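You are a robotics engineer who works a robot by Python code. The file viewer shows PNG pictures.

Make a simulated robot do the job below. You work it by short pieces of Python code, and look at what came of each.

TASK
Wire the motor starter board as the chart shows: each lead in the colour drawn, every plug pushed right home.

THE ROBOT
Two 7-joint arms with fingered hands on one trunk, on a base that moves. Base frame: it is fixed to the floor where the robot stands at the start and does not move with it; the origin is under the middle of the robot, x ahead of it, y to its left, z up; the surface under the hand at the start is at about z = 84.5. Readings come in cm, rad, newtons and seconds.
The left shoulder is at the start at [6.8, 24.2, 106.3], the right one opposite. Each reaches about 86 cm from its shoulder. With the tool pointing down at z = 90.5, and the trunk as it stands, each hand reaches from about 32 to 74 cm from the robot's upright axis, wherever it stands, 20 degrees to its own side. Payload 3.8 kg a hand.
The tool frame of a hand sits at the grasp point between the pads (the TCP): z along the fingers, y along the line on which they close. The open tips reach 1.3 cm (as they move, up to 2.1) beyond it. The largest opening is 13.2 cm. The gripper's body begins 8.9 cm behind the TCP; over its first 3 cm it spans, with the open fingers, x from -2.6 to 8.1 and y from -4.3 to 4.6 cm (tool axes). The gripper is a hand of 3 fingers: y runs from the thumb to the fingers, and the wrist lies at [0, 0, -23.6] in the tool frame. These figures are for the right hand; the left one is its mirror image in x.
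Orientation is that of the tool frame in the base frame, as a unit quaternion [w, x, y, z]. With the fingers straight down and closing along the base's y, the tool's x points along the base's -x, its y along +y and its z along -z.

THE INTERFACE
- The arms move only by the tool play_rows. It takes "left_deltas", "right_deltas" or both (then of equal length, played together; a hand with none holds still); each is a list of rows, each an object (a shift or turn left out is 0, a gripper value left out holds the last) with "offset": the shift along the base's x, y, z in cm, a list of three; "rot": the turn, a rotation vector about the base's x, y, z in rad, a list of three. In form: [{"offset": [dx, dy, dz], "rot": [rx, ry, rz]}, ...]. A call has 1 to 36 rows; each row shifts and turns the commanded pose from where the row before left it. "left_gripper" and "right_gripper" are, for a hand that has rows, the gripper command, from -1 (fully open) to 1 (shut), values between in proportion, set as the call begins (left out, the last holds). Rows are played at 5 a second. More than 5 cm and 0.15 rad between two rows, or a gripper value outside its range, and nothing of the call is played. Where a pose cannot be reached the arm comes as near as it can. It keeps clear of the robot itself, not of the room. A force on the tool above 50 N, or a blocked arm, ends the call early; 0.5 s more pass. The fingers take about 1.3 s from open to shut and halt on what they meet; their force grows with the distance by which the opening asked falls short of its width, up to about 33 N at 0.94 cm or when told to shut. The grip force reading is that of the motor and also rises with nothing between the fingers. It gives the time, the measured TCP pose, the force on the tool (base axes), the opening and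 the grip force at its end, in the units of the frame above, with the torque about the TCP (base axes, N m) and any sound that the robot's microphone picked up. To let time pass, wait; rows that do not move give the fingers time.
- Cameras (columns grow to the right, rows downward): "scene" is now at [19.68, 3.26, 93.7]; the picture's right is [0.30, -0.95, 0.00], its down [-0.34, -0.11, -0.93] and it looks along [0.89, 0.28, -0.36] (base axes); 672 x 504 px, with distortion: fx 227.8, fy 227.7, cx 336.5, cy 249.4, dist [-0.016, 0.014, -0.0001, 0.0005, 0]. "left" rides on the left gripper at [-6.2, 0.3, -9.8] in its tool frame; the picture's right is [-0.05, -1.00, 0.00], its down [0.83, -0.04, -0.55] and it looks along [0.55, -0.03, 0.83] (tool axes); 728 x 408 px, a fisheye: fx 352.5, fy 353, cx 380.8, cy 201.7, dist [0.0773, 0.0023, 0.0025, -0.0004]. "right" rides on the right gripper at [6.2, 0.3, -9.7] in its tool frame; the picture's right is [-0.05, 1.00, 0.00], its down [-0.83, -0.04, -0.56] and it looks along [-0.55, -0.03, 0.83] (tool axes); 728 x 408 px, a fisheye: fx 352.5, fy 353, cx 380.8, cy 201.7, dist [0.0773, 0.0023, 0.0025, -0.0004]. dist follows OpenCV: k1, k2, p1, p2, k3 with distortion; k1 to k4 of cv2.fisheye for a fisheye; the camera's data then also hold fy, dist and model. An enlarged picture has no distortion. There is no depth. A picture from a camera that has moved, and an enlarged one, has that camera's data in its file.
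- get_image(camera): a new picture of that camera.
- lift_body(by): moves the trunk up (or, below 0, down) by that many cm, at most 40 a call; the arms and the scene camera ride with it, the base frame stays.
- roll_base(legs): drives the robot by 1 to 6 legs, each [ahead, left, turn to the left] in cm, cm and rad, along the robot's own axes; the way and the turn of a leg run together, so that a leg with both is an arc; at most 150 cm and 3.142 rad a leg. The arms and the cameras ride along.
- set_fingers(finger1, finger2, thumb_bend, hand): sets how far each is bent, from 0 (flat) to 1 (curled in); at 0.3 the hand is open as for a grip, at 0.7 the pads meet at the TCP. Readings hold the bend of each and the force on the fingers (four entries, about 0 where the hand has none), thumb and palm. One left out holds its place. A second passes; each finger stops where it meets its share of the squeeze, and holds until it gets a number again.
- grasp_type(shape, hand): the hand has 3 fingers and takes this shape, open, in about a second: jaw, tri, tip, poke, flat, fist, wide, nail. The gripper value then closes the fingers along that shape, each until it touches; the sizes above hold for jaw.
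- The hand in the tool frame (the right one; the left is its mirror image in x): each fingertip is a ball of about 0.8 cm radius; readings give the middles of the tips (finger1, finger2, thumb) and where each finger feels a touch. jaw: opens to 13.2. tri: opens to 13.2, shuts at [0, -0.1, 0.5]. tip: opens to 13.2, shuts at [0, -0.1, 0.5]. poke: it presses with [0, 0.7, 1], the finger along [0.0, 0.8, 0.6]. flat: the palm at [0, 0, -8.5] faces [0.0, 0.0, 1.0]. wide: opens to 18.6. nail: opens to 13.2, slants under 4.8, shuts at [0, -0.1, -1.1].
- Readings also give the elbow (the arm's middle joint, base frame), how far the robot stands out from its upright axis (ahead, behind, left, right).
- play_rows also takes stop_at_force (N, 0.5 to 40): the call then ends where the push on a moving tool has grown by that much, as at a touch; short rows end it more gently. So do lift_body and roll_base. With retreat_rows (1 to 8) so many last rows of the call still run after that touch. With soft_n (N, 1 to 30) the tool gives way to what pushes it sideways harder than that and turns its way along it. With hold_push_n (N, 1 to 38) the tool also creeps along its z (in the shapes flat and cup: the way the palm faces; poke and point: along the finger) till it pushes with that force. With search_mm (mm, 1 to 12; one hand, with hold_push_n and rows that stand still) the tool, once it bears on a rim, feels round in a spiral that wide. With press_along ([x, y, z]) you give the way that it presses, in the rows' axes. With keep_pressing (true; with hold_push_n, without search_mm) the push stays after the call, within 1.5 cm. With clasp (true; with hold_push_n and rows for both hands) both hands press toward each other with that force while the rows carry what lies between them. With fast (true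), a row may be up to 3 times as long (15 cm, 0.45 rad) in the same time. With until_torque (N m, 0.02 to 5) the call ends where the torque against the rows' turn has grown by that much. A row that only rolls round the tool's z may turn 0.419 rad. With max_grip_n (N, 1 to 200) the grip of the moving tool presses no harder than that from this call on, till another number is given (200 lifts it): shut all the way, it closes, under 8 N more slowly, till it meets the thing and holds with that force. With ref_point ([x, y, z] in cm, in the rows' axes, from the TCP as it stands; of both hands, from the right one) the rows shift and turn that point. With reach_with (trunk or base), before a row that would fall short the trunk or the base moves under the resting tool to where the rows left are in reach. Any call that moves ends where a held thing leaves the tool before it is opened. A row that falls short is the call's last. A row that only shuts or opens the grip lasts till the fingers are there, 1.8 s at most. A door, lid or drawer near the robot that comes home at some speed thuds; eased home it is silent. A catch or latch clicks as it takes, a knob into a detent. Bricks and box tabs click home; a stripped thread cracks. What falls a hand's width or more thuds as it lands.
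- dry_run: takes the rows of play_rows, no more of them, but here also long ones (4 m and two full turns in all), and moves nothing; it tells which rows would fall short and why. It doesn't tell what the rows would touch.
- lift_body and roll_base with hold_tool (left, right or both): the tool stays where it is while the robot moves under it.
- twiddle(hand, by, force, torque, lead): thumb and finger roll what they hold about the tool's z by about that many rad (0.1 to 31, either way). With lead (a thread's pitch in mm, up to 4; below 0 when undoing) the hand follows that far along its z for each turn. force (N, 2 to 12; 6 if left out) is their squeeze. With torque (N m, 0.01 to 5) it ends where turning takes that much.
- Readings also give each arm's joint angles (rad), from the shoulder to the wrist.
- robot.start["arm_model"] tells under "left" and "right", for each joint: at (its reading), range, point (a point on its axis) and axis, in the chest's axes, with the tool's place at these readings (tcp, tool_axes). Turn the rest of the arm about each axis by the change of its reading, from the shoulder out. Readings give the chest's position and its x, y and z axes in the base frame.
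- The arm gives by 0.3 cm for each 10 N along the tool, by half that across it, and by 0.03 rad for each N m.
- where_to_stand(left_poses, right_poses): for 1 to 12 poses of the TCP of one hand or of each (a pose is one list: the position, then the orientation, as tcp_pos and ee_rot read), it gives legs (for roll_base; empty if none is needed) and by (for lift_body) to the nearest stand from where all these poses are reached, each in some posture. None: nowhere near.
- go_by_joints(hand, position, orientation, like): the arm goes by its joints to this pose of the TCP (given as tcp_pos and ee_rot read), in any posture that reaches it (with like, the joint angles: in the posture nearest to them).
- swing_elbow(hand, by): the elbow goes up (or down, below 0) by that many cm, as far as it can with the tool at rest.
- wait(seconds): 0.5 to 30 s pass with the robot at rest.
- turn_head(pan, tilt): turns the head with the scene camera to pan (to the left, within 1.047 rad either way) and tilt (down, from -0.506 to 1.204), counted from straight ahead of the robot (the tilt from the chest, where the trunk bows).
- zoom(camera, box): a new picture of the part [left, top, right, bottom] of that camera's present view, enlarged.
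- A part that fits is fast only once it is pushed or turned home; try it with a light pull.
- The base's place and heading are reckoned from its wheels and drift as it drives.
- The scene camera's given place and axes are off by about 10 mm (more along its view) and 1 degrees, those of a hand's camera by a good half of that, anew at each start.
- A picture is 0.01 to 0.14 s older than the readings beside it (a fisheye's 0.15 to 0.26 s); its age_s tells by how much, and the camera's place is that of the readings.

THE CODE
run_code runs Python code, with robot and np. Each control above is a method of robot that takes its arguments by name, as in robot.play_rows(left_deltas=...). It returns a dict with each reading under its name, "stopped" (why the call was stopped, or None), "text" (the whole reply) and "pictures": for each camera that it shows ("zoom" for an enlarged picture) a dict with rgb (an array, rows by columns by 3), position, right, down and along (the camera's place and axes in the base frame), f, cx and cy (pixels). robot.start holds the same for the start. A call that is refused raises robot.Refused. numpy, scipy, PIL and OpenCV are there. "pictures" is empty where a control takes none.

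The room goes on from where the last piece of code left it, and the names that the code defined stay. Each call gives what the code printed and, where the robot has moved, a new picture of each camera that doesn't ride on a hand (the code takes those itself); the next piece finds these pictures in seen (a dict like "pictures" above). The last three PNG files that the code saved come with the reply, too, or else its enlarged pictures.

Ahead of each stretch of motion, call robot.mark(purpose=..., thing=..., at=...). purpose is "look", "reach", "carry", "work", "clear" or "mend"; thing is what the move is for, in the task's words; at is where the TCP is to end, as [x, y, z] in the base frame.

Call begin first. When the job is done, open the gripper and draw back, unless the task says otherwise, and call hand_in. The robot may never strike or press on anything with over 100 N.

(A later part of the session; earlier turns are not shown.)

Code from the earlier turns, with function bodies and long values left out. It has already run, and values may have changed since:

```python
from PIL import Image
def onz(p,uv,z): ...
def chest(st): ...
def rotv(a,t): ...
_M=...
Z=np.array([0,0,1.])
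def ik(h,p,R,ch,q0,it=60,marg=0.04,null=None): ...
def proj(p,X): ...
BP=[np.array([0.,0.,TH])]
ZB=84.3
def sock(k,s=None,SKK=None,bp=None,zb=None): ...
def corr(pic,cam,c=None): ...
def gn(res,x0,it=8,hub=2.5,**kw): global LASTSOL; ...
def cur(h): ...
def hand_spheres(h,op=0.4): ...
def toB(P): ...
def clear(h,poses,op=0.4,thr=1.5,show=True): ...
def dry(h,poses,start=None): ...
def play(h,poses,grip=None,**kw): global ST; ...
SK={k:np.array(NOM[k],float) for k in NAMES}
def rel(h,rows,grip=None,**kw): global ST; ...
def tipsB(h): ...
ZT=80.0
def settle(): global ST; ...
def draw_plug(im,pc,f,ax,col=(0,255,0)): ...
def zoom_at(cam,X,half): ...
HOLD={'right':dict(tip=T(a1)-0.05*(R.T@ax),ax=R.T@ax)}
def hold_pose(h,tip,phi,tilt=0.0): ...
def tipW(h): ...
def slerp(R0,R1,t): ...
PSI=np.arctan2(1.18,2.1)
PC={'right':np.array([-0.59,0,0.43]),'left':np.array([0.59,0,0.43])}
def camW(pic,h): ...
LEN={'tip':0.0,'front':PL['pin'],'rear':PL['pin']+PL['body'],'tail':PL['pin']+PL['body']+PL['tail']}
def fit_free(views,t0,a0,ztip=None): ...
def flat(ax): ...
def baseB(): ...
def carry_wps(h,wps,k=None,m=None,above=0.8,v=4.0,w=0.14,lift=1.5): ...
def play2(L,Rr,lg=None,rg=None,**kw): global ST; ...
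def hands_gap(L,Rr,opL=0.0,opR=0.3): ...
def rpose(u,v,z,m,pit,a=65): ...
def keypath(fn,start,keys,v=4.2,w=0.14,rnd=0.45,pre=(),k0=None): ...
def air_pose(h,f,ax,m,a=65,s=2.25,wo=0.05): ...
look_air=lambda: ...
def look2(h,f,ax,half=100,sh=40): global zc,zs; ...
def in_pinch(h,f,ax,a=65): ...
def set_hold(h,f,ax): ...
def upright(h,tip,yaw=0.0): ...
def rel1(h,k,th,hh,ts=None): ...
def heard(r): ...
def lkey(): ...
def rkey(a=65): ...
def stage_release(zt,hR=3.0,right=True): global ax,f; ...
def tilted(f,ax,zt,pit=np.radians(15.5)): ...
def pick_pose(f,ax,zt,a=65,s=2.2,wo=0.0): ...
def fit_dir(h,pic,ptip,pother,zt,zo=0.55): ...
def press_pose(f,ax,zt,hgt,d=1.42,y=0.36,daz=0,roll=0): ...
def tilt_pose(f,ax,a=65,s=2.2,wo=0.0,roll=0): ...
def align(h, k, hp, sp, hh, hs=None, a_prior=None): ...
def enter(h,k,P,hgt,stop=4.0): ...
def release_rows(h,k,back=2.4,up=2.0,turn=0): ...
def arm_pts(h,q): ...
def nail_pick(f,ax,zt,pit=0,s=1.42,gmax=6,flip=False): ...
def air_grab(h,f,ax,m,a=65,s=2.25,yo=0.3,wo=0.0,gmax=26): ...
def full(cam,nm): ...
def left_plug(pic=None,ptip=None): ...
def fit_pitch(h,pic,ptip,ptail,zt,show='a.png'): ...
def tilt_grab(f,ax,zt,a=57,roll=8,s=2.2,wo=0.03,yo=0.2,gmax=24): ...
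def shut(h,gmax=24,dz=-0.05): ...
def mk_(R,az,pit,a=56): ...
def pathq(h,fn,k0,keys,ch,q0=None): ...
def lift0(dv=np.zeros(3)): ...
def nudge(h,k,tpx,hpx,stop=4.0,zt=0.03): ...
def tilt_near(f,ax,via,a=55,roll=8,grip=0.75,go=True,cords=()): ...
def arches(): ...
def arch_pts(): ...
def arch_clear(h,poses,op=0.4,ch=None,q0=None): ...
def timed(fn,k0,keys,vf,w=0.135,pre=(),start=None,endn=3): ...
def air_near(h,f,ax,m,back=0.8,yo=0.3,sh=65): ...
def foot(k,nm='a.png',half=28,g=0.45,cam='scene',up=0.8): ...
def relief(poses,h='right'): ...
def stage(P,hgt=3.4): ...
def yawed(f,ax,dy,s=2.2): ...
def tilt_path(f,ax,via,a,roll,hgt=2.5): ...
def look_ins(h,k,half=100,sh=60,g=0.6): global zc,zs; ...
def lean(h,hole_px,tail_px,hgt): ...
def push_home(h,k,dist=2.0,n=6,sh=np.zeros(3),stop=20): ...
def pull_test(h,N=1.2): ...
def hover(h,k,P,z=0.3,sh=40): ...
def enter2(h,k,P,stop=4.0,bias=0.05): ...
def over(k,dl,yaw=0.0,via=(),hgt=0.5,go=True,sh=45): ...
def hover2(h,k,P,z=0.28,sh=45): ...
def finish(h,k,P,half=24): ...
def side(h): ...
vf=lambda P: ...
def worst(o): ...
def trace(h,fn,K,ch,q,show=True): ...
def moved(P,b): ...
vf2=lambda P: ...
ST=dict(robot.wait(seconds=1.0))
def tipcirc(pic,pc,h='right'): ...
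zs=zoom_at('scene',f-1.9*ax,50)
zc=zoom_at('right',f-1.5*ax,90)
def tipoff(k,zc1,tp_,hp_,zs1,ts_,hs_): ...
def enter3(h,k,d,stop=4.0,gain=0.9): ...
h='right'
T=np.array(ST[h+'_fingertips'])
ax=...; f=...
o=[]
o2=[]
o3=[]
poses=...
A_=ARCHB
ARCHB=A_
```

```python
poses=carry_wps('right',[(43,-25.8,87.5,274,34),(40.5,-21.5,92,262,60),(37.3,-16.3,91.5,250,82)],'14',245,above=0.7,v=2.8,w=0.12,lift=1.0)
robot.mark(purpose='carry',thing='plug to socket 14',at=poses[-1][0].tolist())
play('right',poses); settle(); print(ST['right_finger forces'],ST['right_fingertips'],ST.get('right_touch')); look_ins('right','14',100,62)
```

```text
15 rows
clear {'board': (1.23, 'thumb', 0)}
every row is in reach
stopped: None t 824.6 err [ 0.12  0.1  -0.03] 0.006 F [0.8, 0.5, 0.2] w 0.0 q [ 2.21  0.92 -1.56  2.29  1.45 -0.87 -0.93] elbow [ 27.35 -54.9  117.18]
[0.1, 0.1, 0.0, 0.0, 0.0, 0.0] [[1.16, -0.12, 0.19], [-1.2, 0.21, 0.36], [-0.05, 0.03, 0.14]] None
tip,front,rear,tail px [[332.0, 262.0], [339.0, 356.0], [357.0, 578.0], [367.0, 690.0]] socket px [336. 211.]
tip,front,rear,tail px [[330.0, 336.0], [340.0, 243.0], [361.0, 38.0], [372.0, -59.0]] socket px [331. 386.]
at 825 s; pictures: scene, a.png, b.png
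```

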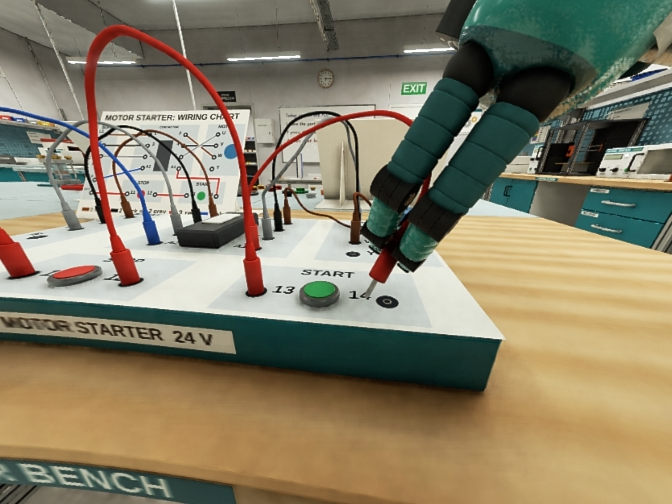

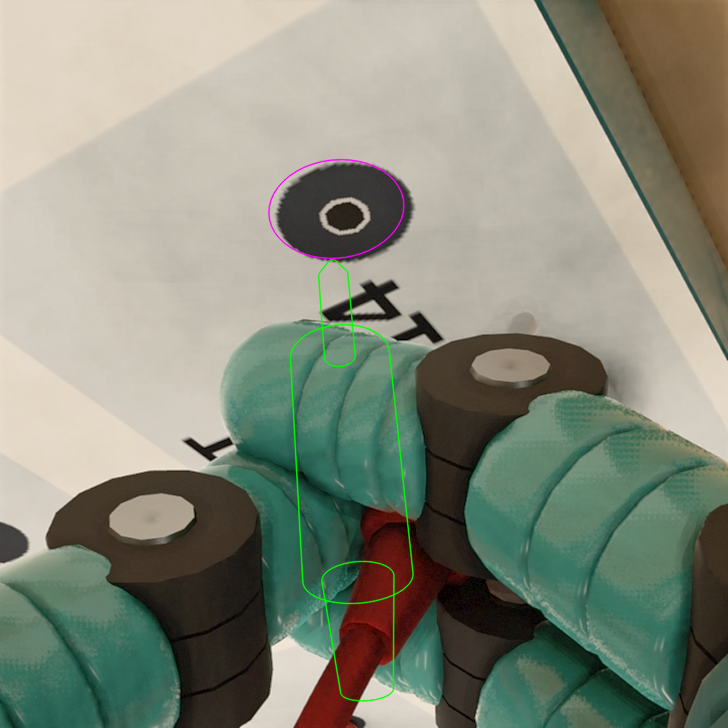

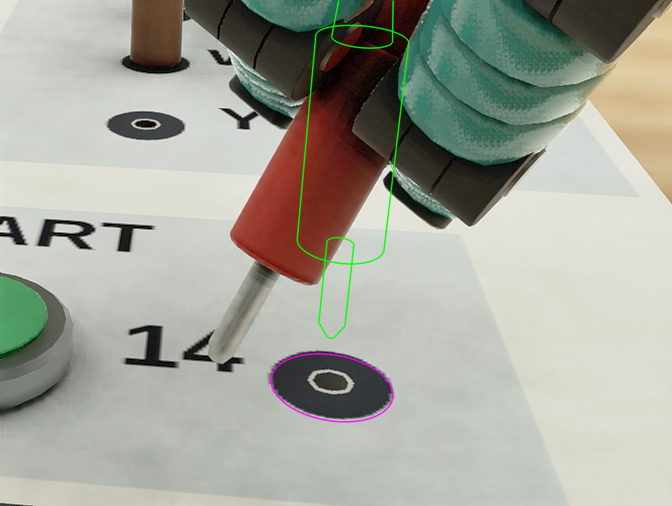

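```python
t_,a_=tipW('right')
f,ax=fit_free([(camW(zc,'right'),{'tip':(524,314),'tail':(364,632)},.03),(corr(zs,'scene'),{'tip':(218,361),'front':(276,258)},.04)],t_,a_)
p,R=cur('right'); print('tool: tip',R.T@(f+1.38*ax-p),'front',R.T@(f-p),'rear',R.T@(f-2.78*ax-p),'tail',R.T@(f-3.98*ax-p),'ax',R.T@ax)
print({k:v for k,v in ST.items() if k.startswith('right') and ('bend' in k or 'finger' in k or 'touch' in k)})
zc=zoom_at('right',f-1.5*ax,110); pc=camW(zc,'right'); Image.fromarray(draw_plug(tipcirc(zc,pc),pc,f,ax)).save('a.png')
zs=zoom_at('scene',f-3.0*ax,85); pc=corr(zs,'scene'); Image.fromarray(draw_plug(tipcirc(zs,pc),pc,f,ax)).save('b.png')
Image.fromarray(robot.get_image(camera='left')['pictures']['left']['rgb']).save('c.png')
```

```text
tip [ 34.45 -12.94  85.76] az 116.6 pitch 59.9 res [ 0.   0.   0.2 -0.1  0.2  0.1 -0.7  0.1  1.2]
tool: tip [0.64 2.52 3.07] front [0.42 2.   1.81] rear [-0.02  0.95 -0.73] tail [-0.21  0.49 -1.82] ax [0.16 0.38 0.91]
{'right_finger_force': 22.4, 'right_bend': [0.74, 0.73, 0.71], 'right_finger forces': [0.1, 0.1, 0.0, 0.0, 0.0, 0.0], 'right_fingertips': [[1.16, -0.12, 0.19], [-1.2, 0.21, 0.36], [-0.05, 0.03, 0.14]]}
at 825 s; pictures: a.png, b.png, c.png
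```

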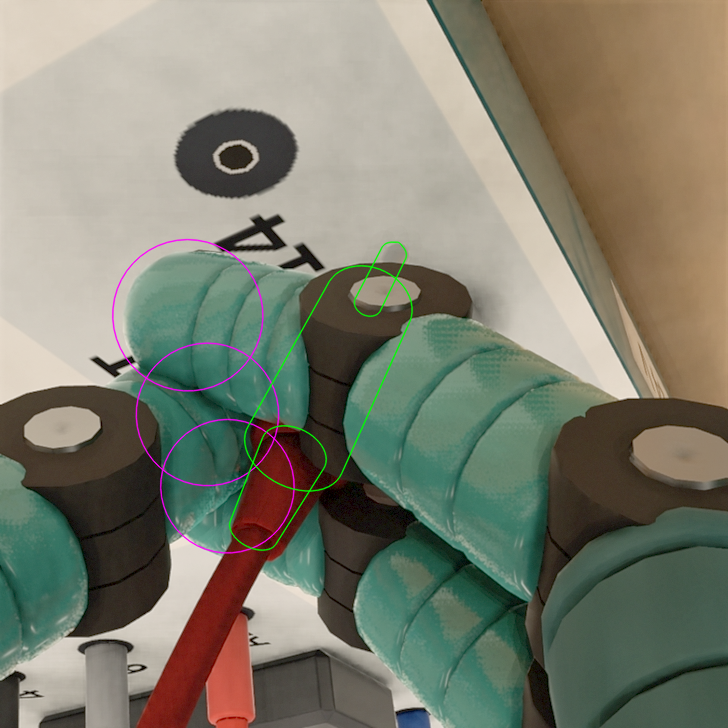

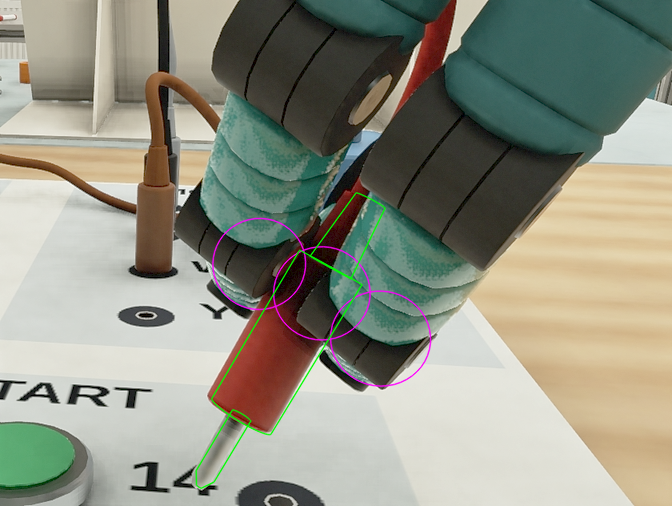

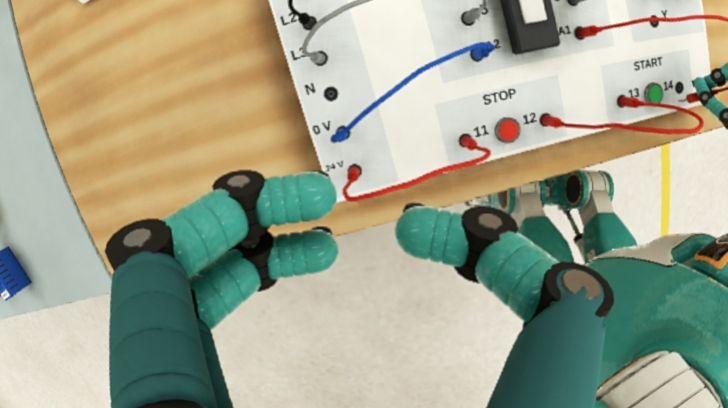

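```python
h='right'; p,R=cur(h); HOLD[h]=dict(tip=R.T@(f+1.38*ax-p),ax=R.T@ax)
P=upright(h,sock('14')+0.8*Z); t_,a_=tipW(h); tT=sock('14')+0.8*Z
poses=[]
for s_ in (0.08,0.22,0.38,0.54,0.7,0.84,0.94,1.0):
    Rs=slerp(R,P[1],s_); poses.append((t_+(tT-t_)*s_-Rs@HOLD[h]['tip'],Rs))
clear(h,poses+[(P[0]-1.6*Z,P[1])],-1.2,thr=3); t=dry(h,poses+[(P[0]-2.2*Z,P[1])]); print(t[:150]); print(np.round(toB(P[0]-23.6*P[1][:,2])[0],1))
if t.startswith('every'):
    robot.mark(purpose='mend',thing='slipped plug to socket 14',at=P[0].tolist())
    play(h,poses); settle(); print(ST['right_finger forces'],ST.get('right_touch')); look_ins(h,'14',115,70)
```

```text
clear {'board': (1.65, 'f1', 8), 'start': (2.66, 'f2', 8)}
every row is in reach
right fingertips at the last pose, as now bent (base frame): [[40.0, -6.0, 86.6], [40.1, -3.5, 86.7], [40.0, -4.8, 86.9]]
[ 27.4 -14.7 110.7]
stopped: None t 827.1 err [ 0.07 -0.14  0.17] 0.006 F [-0.2, 0.1, -0.6] w 0.0 q [ 2.48  0.58 -1.65  2.24  1.4  -1.27 -0.73] elbow [ 30.01 -42.93 123.35]
[0.1, 0.0, 0.1, 0.0, 0.0, 0.1] None
tip,front,rear,tail px [[385.0, 310.0], [357.0, 366.0], [287.0, 505.0], [250.0, 580.0]] socket px [409. 286.]
tip,front,rear,tail px [[331.0, 324.0], [339.0, 241.0], [358.0, 56.0], [367.0, -32.0]] socket px [313. 380.]
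at 828 s; pictures: scene, a.png, b.png
```

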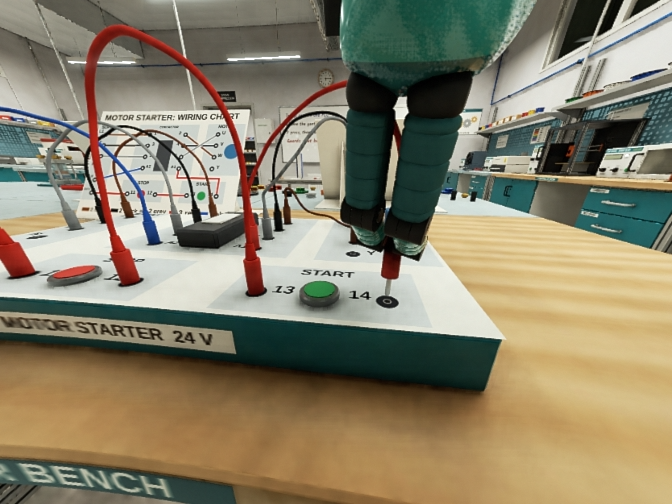

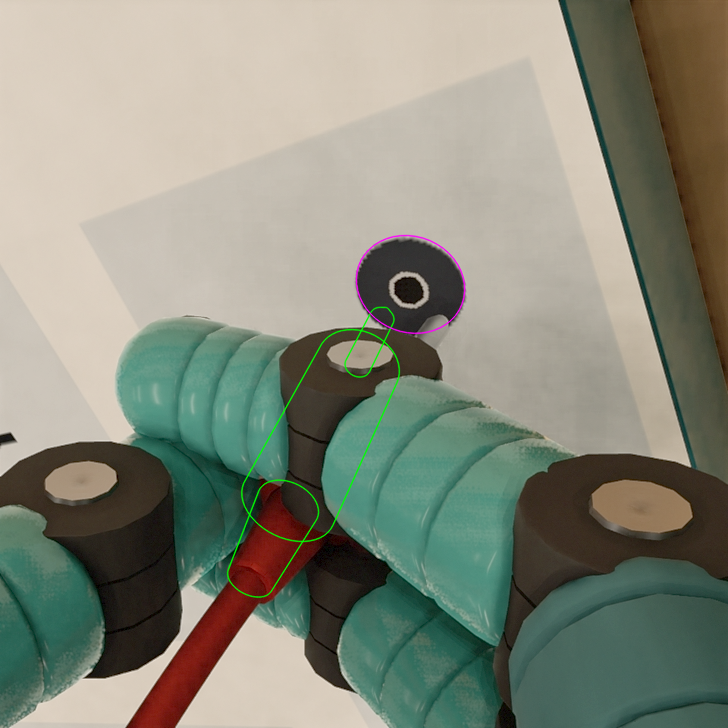

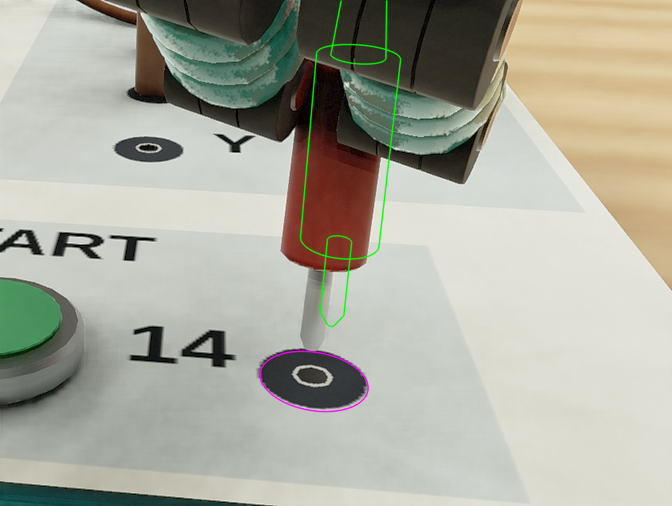

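```python
t_,a_=tipW(h)
f,ax=fit_free([(camW(zc,'right'),{'tip':(438,315),'tail':(253,583)},.03),(corr(zs,'scene'),{'tip':(311,350),'front':(323,252)},.04)],t_,a_)
p,R=cur('right'); print('tool: tip',R.T@(f+1.38*ax-p),'front',R.T@(f-p),'rear',R.T@(f-2.78*ax-p),'tail',R.T@(f-3.98*ax-p),'ax',R.T@ax)
print(toB(f-3.98*ax),toB(p))
Image.fromarray(draw_plug(tipcirc(zc,camW(zc,h)),camW(zc,h),f,ax)).save('a.png'); Image.fromarray(draw_plug(tipcirc(zs,corr(zs,'scene')),corr(zs,'scene'),f,ax)).save('b.png')
zl=zoom_at('left',f-2*ax,30); Image.fromarray(draw_plug(zl['rgb'].copy(),camW(zl,'left'),f,ax)).save('c.png')
```

```text
tip [ 35.36 -14.37  85.43] az -192.5 pitch 82.3 res [ 0.  -0.1  1.  -0.2  0.2  0.9 -0.7  0.2  1.9]
tool: tip [0.61 3.2  2.81] front [0.37 2.51 1.64] rear [-0.12  1.12 -0.72] tail [-0.33  0.52 -1.74] ax [0.18 0.5  0.85]
[[ 36.07 -14.53  90.74]] [[ 37.09 -15.07  89.31]]
at 828 s; pictures: a.png, b.png, c.png
```

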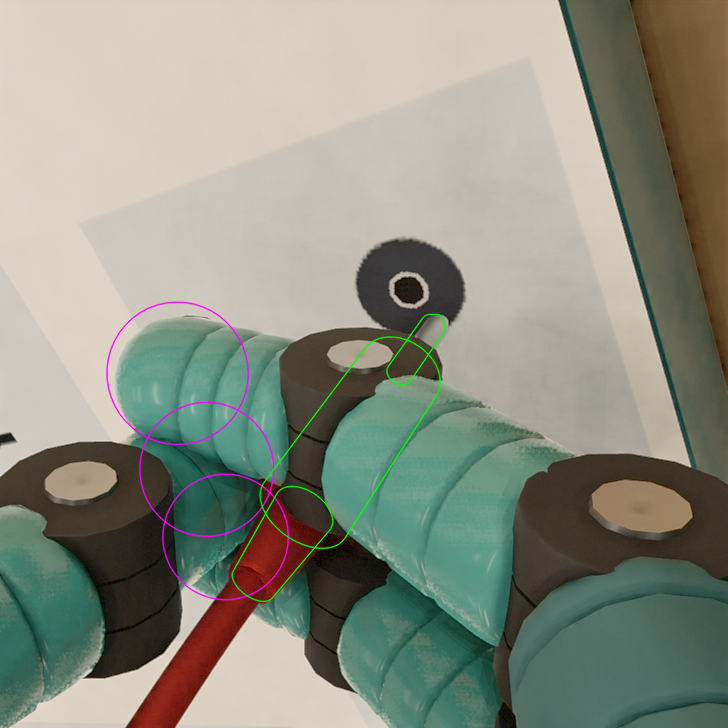

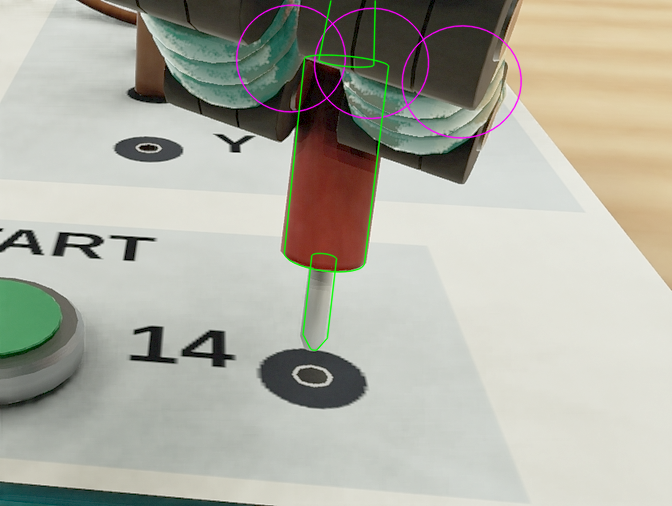

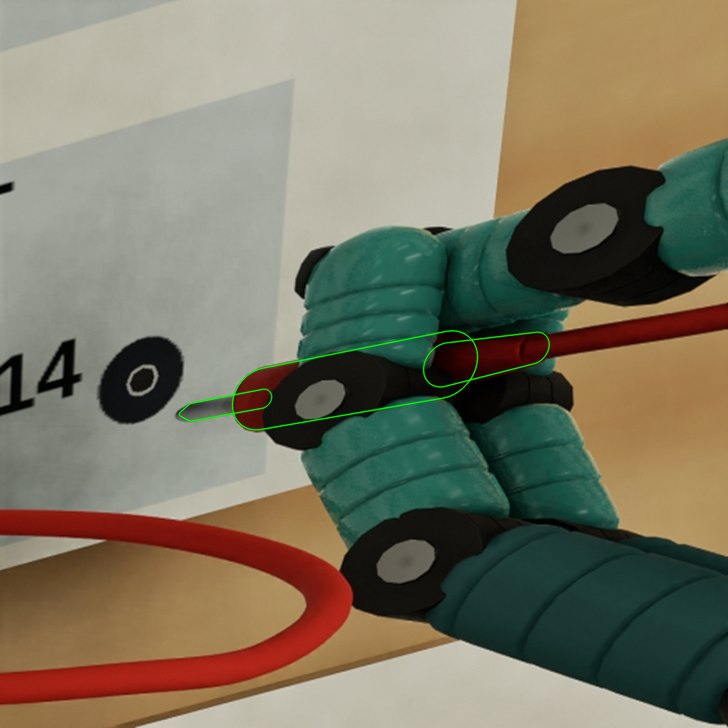

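```python
p,R=cur(h); HOLD[h]=dict(tip=R.T@(f+1.38*ax-p),ax=R.T@ax)
P=upright(h,sock('14')+0.35*Z); t_,a_=tipW(h); tT=sock('14')+0.35*Z
poses=[]
for s_ in (0.25,0.6,0.85,1.0):
    Rs=slerp(R,P[1],0.7*s_); poses.append((t_+(tT-t_)*s_-Rs@HOLD[h]['tip'],Rs))
t=dry(h,poses+[(poses[-1][0]-2.0*Z,poses[-1][1])]); print(t[:60]); clear(h,poses+[(poses[-1][0]-1.2*Z,poses[-1][1])],-1.2,thr=3)
play(h,poses); settle(); print(ST['right_finger forces'],ST.get('right_touch')); look_ins(h,'14',115,62)
t_,a_=tipW(h); zl=zoom_at('left',t_+1.2*Z,24); Image.fromarray(draw_plug(zl['rgb'].copy(),camW(zl,'left'),t_-1.38*a_,a_)).save('c.png')
```

```text
every row is in reach
right fingertips at the last pose, as 
clear {'board': (1.78, 'f1', 4), 'start': (2.76, 'f2', 4)}
stopped: None t 828.7 err [-0.19  0.12 -0.08] 0.009 F [0.3, 0.3, -0.2] w 0.0 q [ 2.5   0.54 -1.68  2.28  1.3  -1.31 -0.62] elbow [ 30.61 -41.6  123.42]
[0.2, 0.1, 0.0, 0.0, 0.0, 0.1] None
tip,front,rear,tail px [[374.0, 300.0], [336.0, 355.0], [241.0, 491.0], [191.0, 563.0]] socket px [367. 280.]
tip,front,rear,tail px [[331.0, 334.0], [341.0, 240.0], [363.0, 34.0], [374.0, -63.0]] socket px [342. 347.]
at 829 s; pictures: scene, a.png, b.png, c.png
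```

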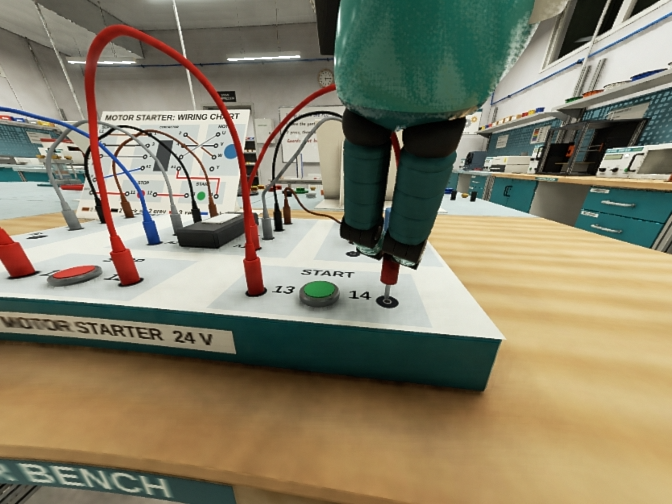

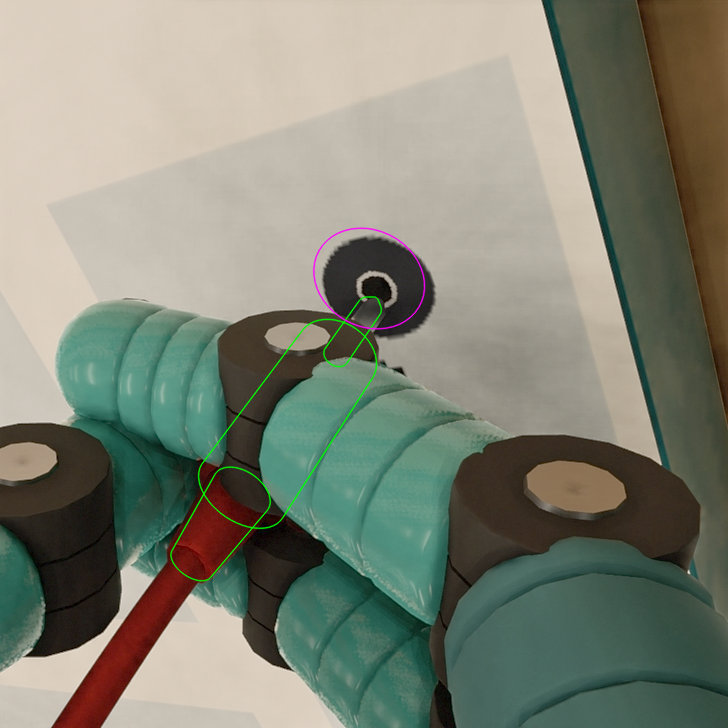

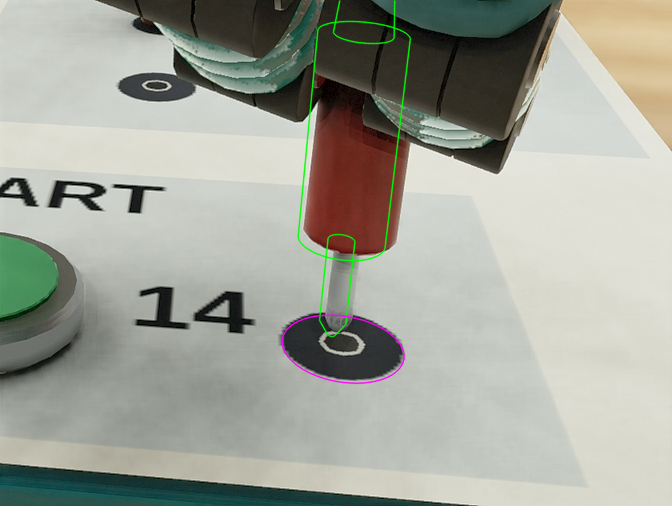

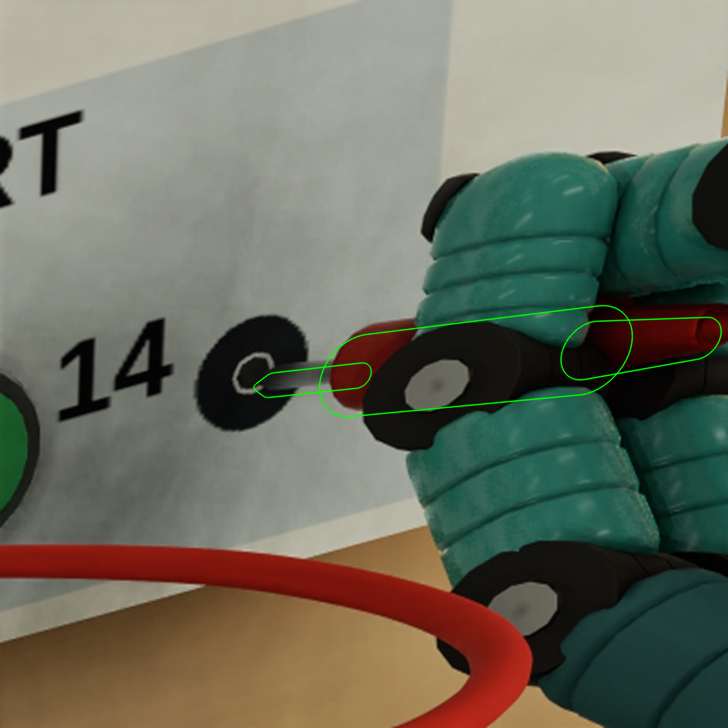

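```python
zc1=zoom_at('right',sock('14')+0.2*Z,34); Image.fromarray((255*(zc1['rgb']/255.)**0.4).astype(np.uint8)).save('a.png')
zs1=foot('14','b.png',24,0.35,up=0.5)
zl1=zoom_at('left',sock('14')+0.3*Z,12); Image.fromarray((255*(zl1['rgb']/255.)**0.4).astype(np.uint8)).save('c.png')
```

```text
at 829 s; pictures: a.png, b.png, c.png
```

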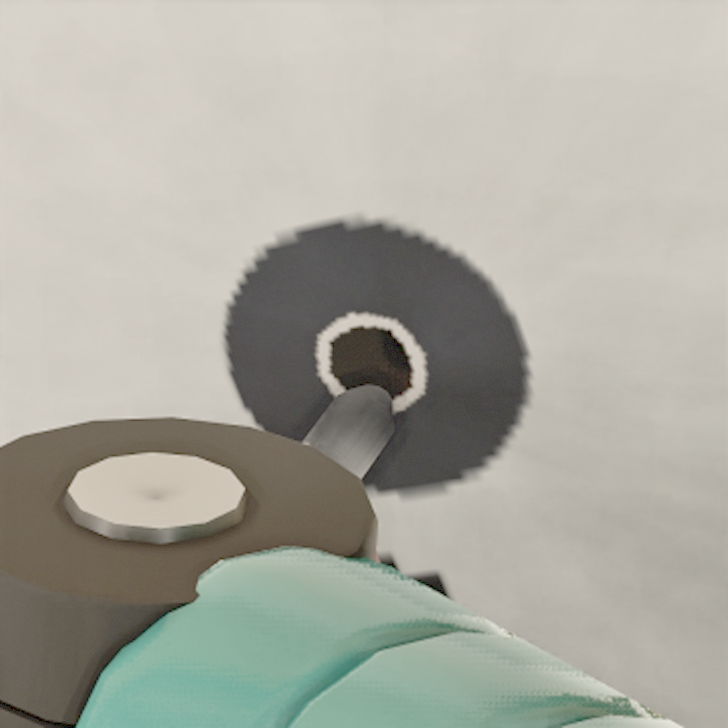

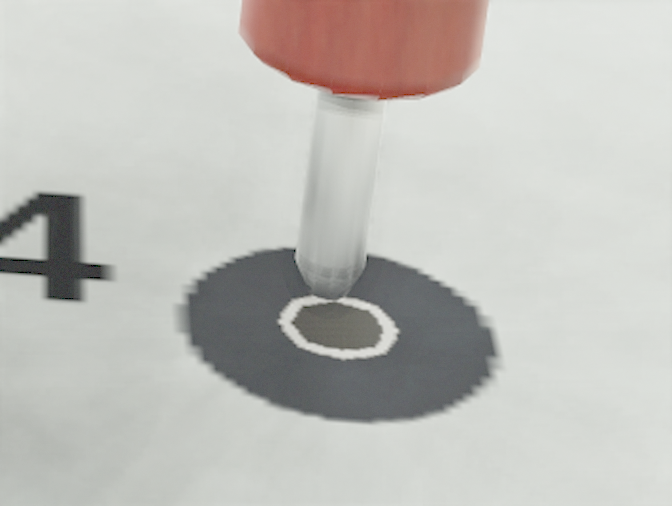

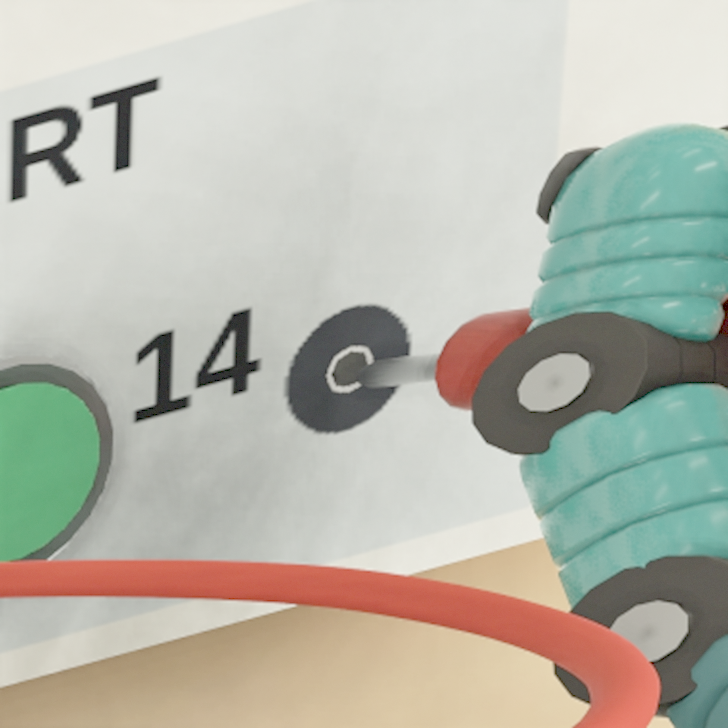

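```python
d=tipoff('14',zc1,(372,398),(371,362),zs1,(330,290),(338,326)); hg=-d[2]; dd=d*[1,1,0]*0.8
z0=cur(h)[0][2]; rel(h,[dd-0.08*Z,-(hg)*Z,-0.25*Z,-0.25*Z,-0.2*Z],stop_at_force=2.5); settle(); print('depth',z0-cur(h)[0][2]-hg,ST['right_finger forces'],ST.get('right_touch'))
look_ins(h,'14',115,62); t_,a_=tipW(h); zl=zoom_at('left',t_+2.2*Z,28); Image.fromarray(draw_plug(zl['rgb'].copy(),camW(zl,'left'),t_-1.38*a_,a_)).save('c.png')
```

```text
hole-tip [ 0.07 -0.07 -0.26] res [ 0. -0. -0. -0.] sd [0.03 0.02 0.04]
stopped: stopped in row 5 (right hand): the held thing left the tool; the commanded pose is now the measured one t 831.1 posB [ 37.34 -15.13  87.76] F [0.4, -0.1, 0.5] w 0.0 ff 24.3 fF [0.1, 0.0, 0.1, 0.0, 0.1, 0.1]
depth 0.7996333629766212 [0.2, 0.0, 0.0, 0.1, 0.0, 0.0] None
tip,front,rear,tail px [[377.0, 299.0], [339.0, 355.0], [244.0, 491.0], [194.0, 563.0]] socket px [358. 331.]
tip,front,rear,tail px [[332.0, 332.0], [342.0, 242.0], [364.0, 46.0], [374.0, -45.0]] socket px [337. 282.]
at 833 s; pictures: scene, a.png, b.png, c.png
```

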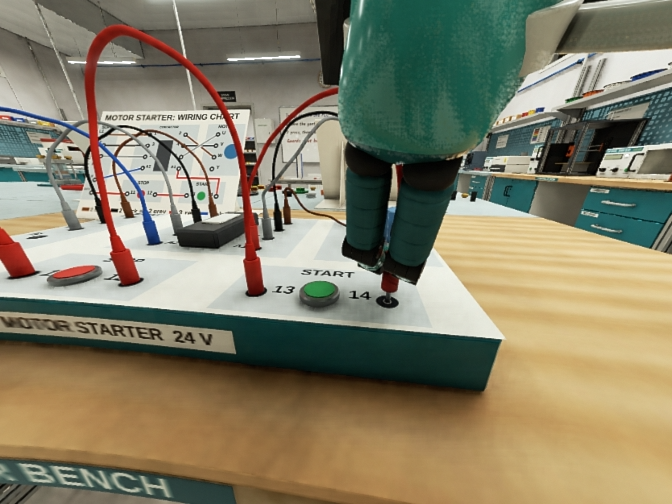

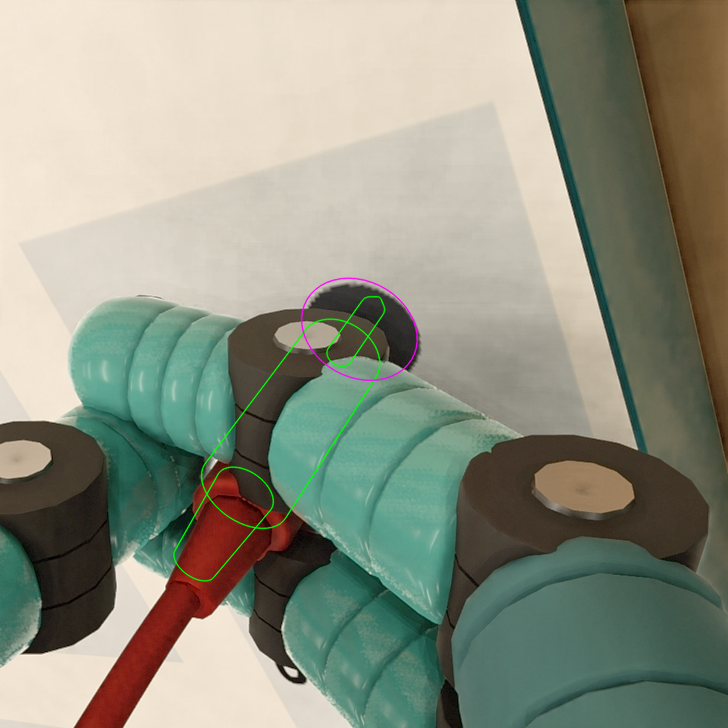

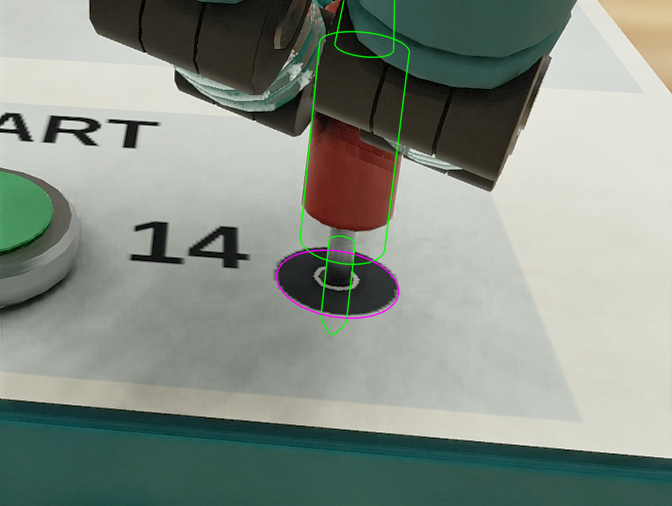

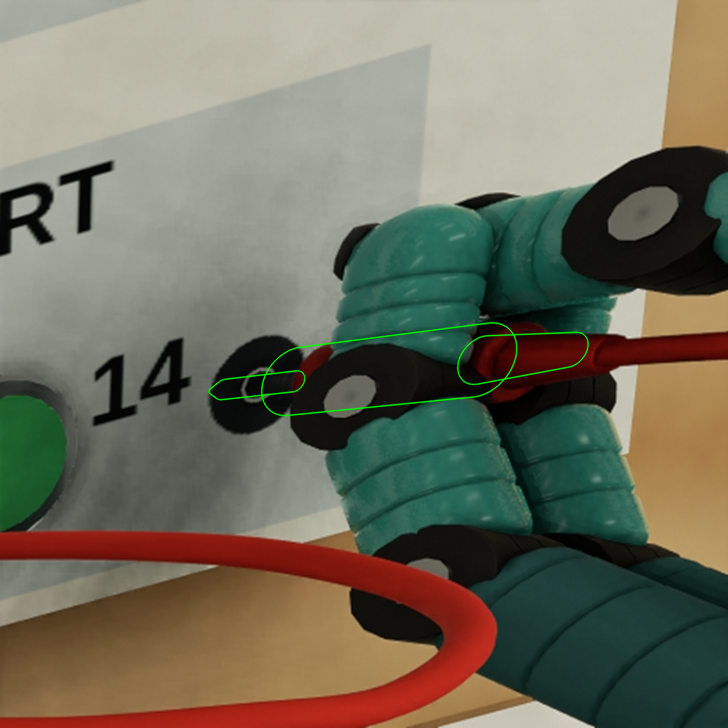

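```python
print(PC,PSI)
t_,a_=tipW(h)
pcs=corr(zs,'scene'); pcs['position']=pcs['position']+sock('14')-onz(pcs,[(336,277)],ZB)[0]
pcl=camW(zl,'left'); pcl['position']=pcl['position']+sock('14')-onz(pcl,[(258,384)],ZB)[0]
pch=camW(zc,'right'); pch['position']=pch['position']+sock('14')-onz(pch,[(361,332)],ZB)[0]
def res(x):
    a=np.array([x[0],x[1],-1.]); a/=np.linalg.norm(a); t=sock('14')+x[2]*a; o=[]
    for pc,pts in ((pcs,{'front':(348,210)}),(pcl,{'tail':(612,350)}),(pch,{'tail':(192,598),'rear':(243,510)})):
        for n,px in pts.items(): X=t-LEN[n]*a; o.append((proj(pc,X)[0]-px)/(0.04*pc['f']/np.linalg.norm(X-pc['position'])))
    return np.concatenate(o)
x=gn(res,np.array([0,0,0.4]),12,hub=5).x; ax=np.array([x[0],x[1],-1.]); ax/=np.linalg.norm(ax); f=sock('14')+(x[2]-1.38)*ax
print('depth',x[2],'axis B',rotv(Z,-BP[-1][2])@ax,np.round(res(x),1))
p,R=cur('right'); print('tool: tip',R.T@(f+1.38*ax-p),'front',R.T@(f-p),'rear',R.T@(f-2.78*ax-p),'tail',R.T@(f-3.98*ax-p),'ax',R.T@ax)
print('tips B',tipsB(h)-np.r_[SK['14'][:2],ZB]); print('rear B',toB(f-2.78*ax)[0]-np.r_[SK['14'][:2],ZB]); print('axes B',(rotv(Z,-BP[-1][2])@R).T)
```

```text
{'right': array([-0.59,  0.  ,  0.43]), 'left': array([0.59, 0.  , 0.43])} 0.5119371763072039
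depth 0.33329741202716534 axis B [-0.01  0.03 -1.  ] [-1.  -0.4 -0.4  1.3 -1.4 -1.9 -1.6  1.5]
tool: tip [0.52 2.99 2.43] front [0.31 2.32 1.24] rear [-0.11  0.98 -1.16] tail [-0.29  0.39 -2.19] ax [0.15 0.48 0.86]
tips B [[ 1.03 -1.76  2.87]
 [ 1.81  0.55  2.98]
 [ 1.47 -0.62  3.14]]
rear B [ 0.04 -0.11  3.82]
axes B [[-0.36 -0.92 -0.18]
 [-0.79  0.4  -0.46]
 [ 0.5  -0.03 -0.87]]
at 833 s; pictures: none, as the robot has not moved
```

```python
Rb=rotv(Z,BP[-1][2]); p,R=cur(h); kx=flat(R[:,0]); kax=np.cross(Z,kx); 
if np.cross(kax,kx)[2]>0: kax=-kax
piv=sock('14')+3.05*Z+0.06*(Rb@np.array([0.3,-1,0]))
def rolled(deg,dz,P0=None,pv=None):
    p,R=P0 or cur(h); pv=piv if pv is None else pv; Q=rotv(kax,np.radians(deg)); return pv+Q@(p-pv)-dz*Z,Q@R
chk=[rolled(4,0.05),rolled(9,0.12),rolled(16,0.3),rolled(16,2.0)]
t=dry(h,chk); print(t[:200]); clear(h,chk,-1.2,thr=3)
if t.startswith('every'):
    robot.mark(purpose='mend',thing='slipped plug into socket 14',at=(p-1.1*Z).tolist())
    play(h,[rolled(3,0.05),rolled(6,0.12),rolled(9,0.2)],stop_at_force=6); settle(); print(ST['right_finger forces'],ST.get('right_touch'),ST['right_mean force'])
    look_ins(h,'14',115,62); zl=zoom_at('left',sock('14')+2*Z,28); Image.fromarray(zl['rgb']).save('c.png')
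```

```text
every row is in reach
right fingertips at the last pose, as now bent (base frame): [[40.4, -5.9, 85.0], [40.4, -3.6, 85.8], [40.4, -4.8, 85.5]]
clear {'board': (-0.46, 'f1', 3), 'start': (1.81, 'f2', 3)}
stopped: None t 836.0 err [-0.05  0.08  0.09] 0.003 F [0.1, -0.2, -0.7] w 0.0 q [ 2.42  0.6  -1.7   2.38  1.07 -1.28 -0.47] elbow [ 30.68 -43.97 121.35]
[0.0, 0.1, 0.1, 0.1, 0.0, 0.0] None [-0.56, -0.4, 0.6]
tip,front,rear,tail px [[395.0, 282.0], [357.0, 338.0], [261.0, 475.0], [211.0, 547.0]] socket px [367. 285.]
tip,front,rear,tail px [[331.0, 330.0], [355.0, 247.0], [408.0, 62.0], [433.0, -26.0]] socket px [385. 288.]
at 838 s; pictures: scene, a.png, b.png, c.png
```

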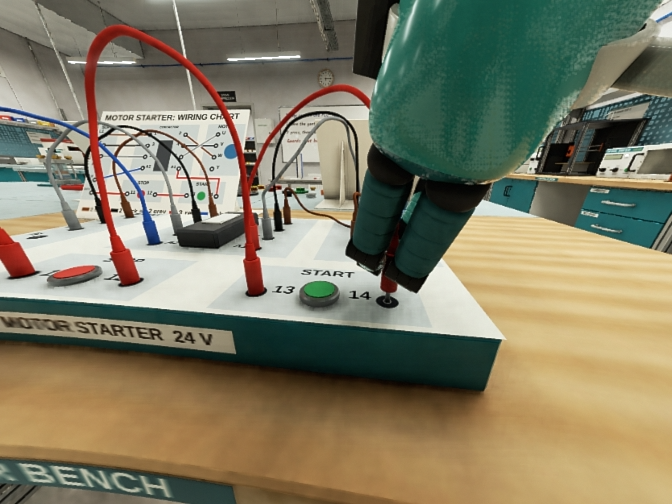

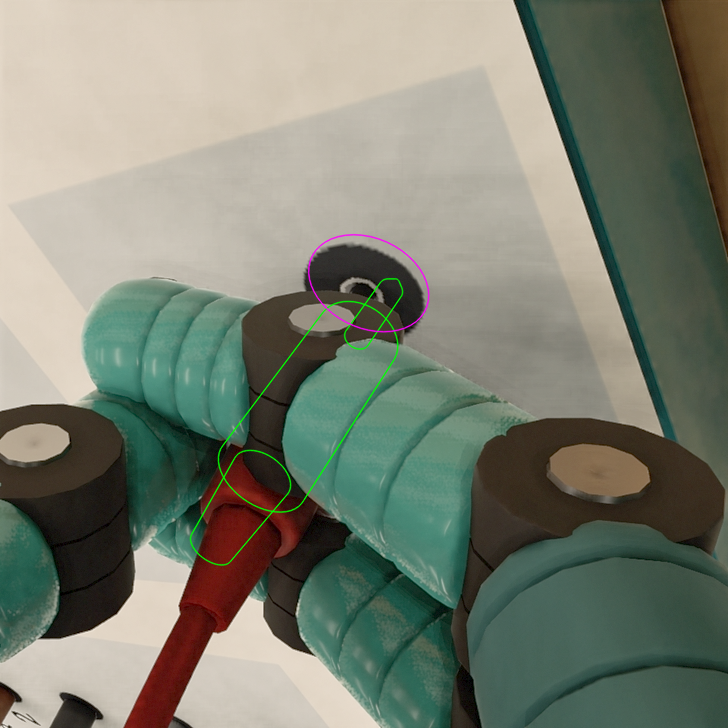

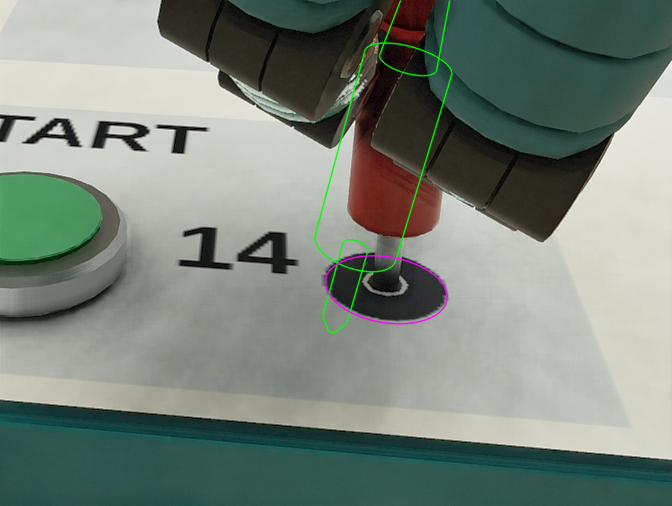

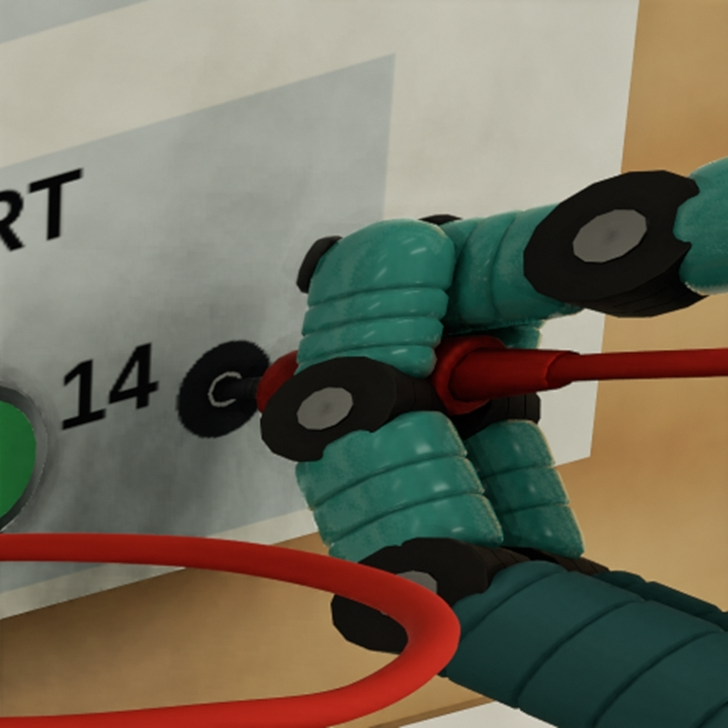

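```python
p,R=cur(h)
def on_toolx(pc,px,x0):
    X=onz(pc,[px],ZB)[0]; o=R.T@(pc['position']-p); d=R.T@(X-pc['position']); return o+d*(x0-o[0])/d[0]
print('f1 joint',on_toolx(camW(zc,'right'),(321,319),2.1),'f2 joint',on_toolx(camW(zl,'left'),(323,406),-2.1),ST['right_fingertips'])
pcs=corr(zs,'scene'); pcs['position']=pcs['position']+sock('14')-onz(pcs,[(385,285)],ZB)[0]
pcl=camW(zl,'left'); offl=sock('14')-onz(pcl,[(226,387)],ZB)[0]; pcl['position']=pcl['position']+offl
pch=camW(zc,'right'); offh=sock('14')-onz(pch,[(362,292)],ZB)[0]; pch['position']=pch['position']+offh; print(offl,offh)
def res(x):
    a=np.array([x[0],x[1],-1.]); a/=np.linalg.norm(a); t=sock('14')+x[2]*a; o=[]
    for pc,pts in ((pcs,{'front':(394,217)}),(pcl,{'tail':(562,370)}),(pch,{'tail':(202,617),'rear':(250,517)})):
        for n,px in pts.items(): X=t-LEN[n]*a; o.append((proj(pc,X)[0]-px)/(0.04*pc['f']/np.linalg.norm(X-pc['position'])))
    return np.concatenate(o)
x=gn(res,np.array([0,0,0.4]),12,hub=5).x; ax=np.array([x[0],x[1],-1.]); ax/=np.linalg.norm(ax); f=sock('14')+(x[2]-1.38)*ax
print('depth',x[2],'axis B',rotv(Z,-BP[-1][2])@ax,np.round(res(x),1))
fh=f-offh; print('tool: tip',R.T@(fh+1.38*ax-p),'front',R.T@(fh-p),'rear',R.T@(fh-2.78*ax-p),'tail',R.T@(fh-3.98*ax-p),'ax',R.T@ax)
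print('tips B',tipsB(h)-np.r_[SK['14'][:2],ZB]); print('axes B',(rotv(Z,-BP[-1][2])@R).T)
```

```text
f1 joint [ 2.1   1.64 -1.39] f2 joint [-2.1   1.94 -0.87] [[1.24, -0.17, 0.32], [-1.14, 0.15, 0.38], [0.01, -0.03, 0.2]]
[-0.06  0.02  0.  ] [-0.09 -0.13  0.  ]
depth 0.32213754381994547 axis B [ 0.02 -0.   -1.  ] [-0.8  0.   0.3 -0.5  1.3 -1.3  0.1  1.5]
tool: tip [0.94 2.75 2.28] front [0.5  2.16 1.12] rear [-0.4   0.97 -1.23] tail [-0.78  0.46 -2.25] ax [0.32 0.43 0.85]
tips B [[ 1.19 -1.71  2.52]
 [ 1.8   0.54  3.1 ]
 [ 1.44 -0.57  2.96]]
axes B [[-0.35 -0.88 -0.33]
 [-0.77  0.47 -0.44]
 [ 0.54  0.09 -0.83]]
at 838 s; pictures: none, as the robot has not moved
```

```python
p,R=cur(h); axis0=fh-2.0*ax   # the plug's axis as the hand sees it
c0=R.T@(fh+ax*(fh[2]-(ZB+2.95))-p); print('crossing now',c0)
a1=np.array([0.14,0.12,0.98]); a1/=np.linalg.norm(a1)
def stand(a_tool,R0):
    a=R0@a_tool; c=np.cross(a,-Z); return rotv(c/np.linalg.norm(c),np.arcsin(np.linalg.norm(c)))@R0
R1_=stand(a1,R); c1=np.array([0.03,1.3,-0.75]); poses=[]
for hg_,s_,sc in ((3.35,0.05,0.5),(3.95,0.2,0.8),(4.6,0.45,1),(5.2,0.72,1),(5.6,0.92,1),(5.8,1,1)):
    Rs=slerp(R,R1_,s_); cc=c0+(c1-c0)*np.array([sc,s_,s_]); X=np.r_[axis0[:2],ZB+hg_]; poses.append((X-Rs@cc,Rs))
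print(dry(h,poses)[:60]); print([np.round((P[0]+np.array(ST['right_fingertips'])@P[1].T)[:,2]-ZB,1).tolist() for P in poses])
play(h,poses); settle(); print(ST['right_finger forces'],ST.get('right_touch'))
def look3(half=115):
    global zc,zs,zl
    zc=zoom_at('right',sock('14')+2.5*Z,half); zs=zoom_at('scene',sock('14')+2.6*Z,70); zl=zoom_at('left',sock('14')+2.6*Z,30)
    for z_,pc,nm in ((zc,camW(zc,'right'),'a.png'),(zs,corr(zs,'scene'),'b.png'),(zl,camW(zl,'left'),'c.png')): Image.fromarray(draw_plug((255*(z_['rgb']/255.)**0.6).astype(np.uint8),pc,f,ax)).save(nm)
look3()
```

```text
crossing now [-0.11  1.35 -0.48]
every row is in reach
right fingertips at the last pose, as 
[[2.9, 3.5, 3.3], [3.4, 3.9, 3.8], [3.9, 4.3, 4.3], [4.3, 4.7, 4.7], [4.6, 4.9, 4.9], [4.8, 5.0, 5.0]]
stopped: None t 841.0 err [ 0.02 -0.08 -0.02] 0.005 F [0.3, -0.7, 0.8] w 0.0 q [ 2.41  0.68 -1.6   2.09  1.68 -1.17 -1.  ] elbow [ 29.59 -46.68 121.91]
[0.1, 0.1, 0.1, 0.0, 0.0, 0.1] None
at 842 s; pictures: scene, a.png, b.png, c.png
```

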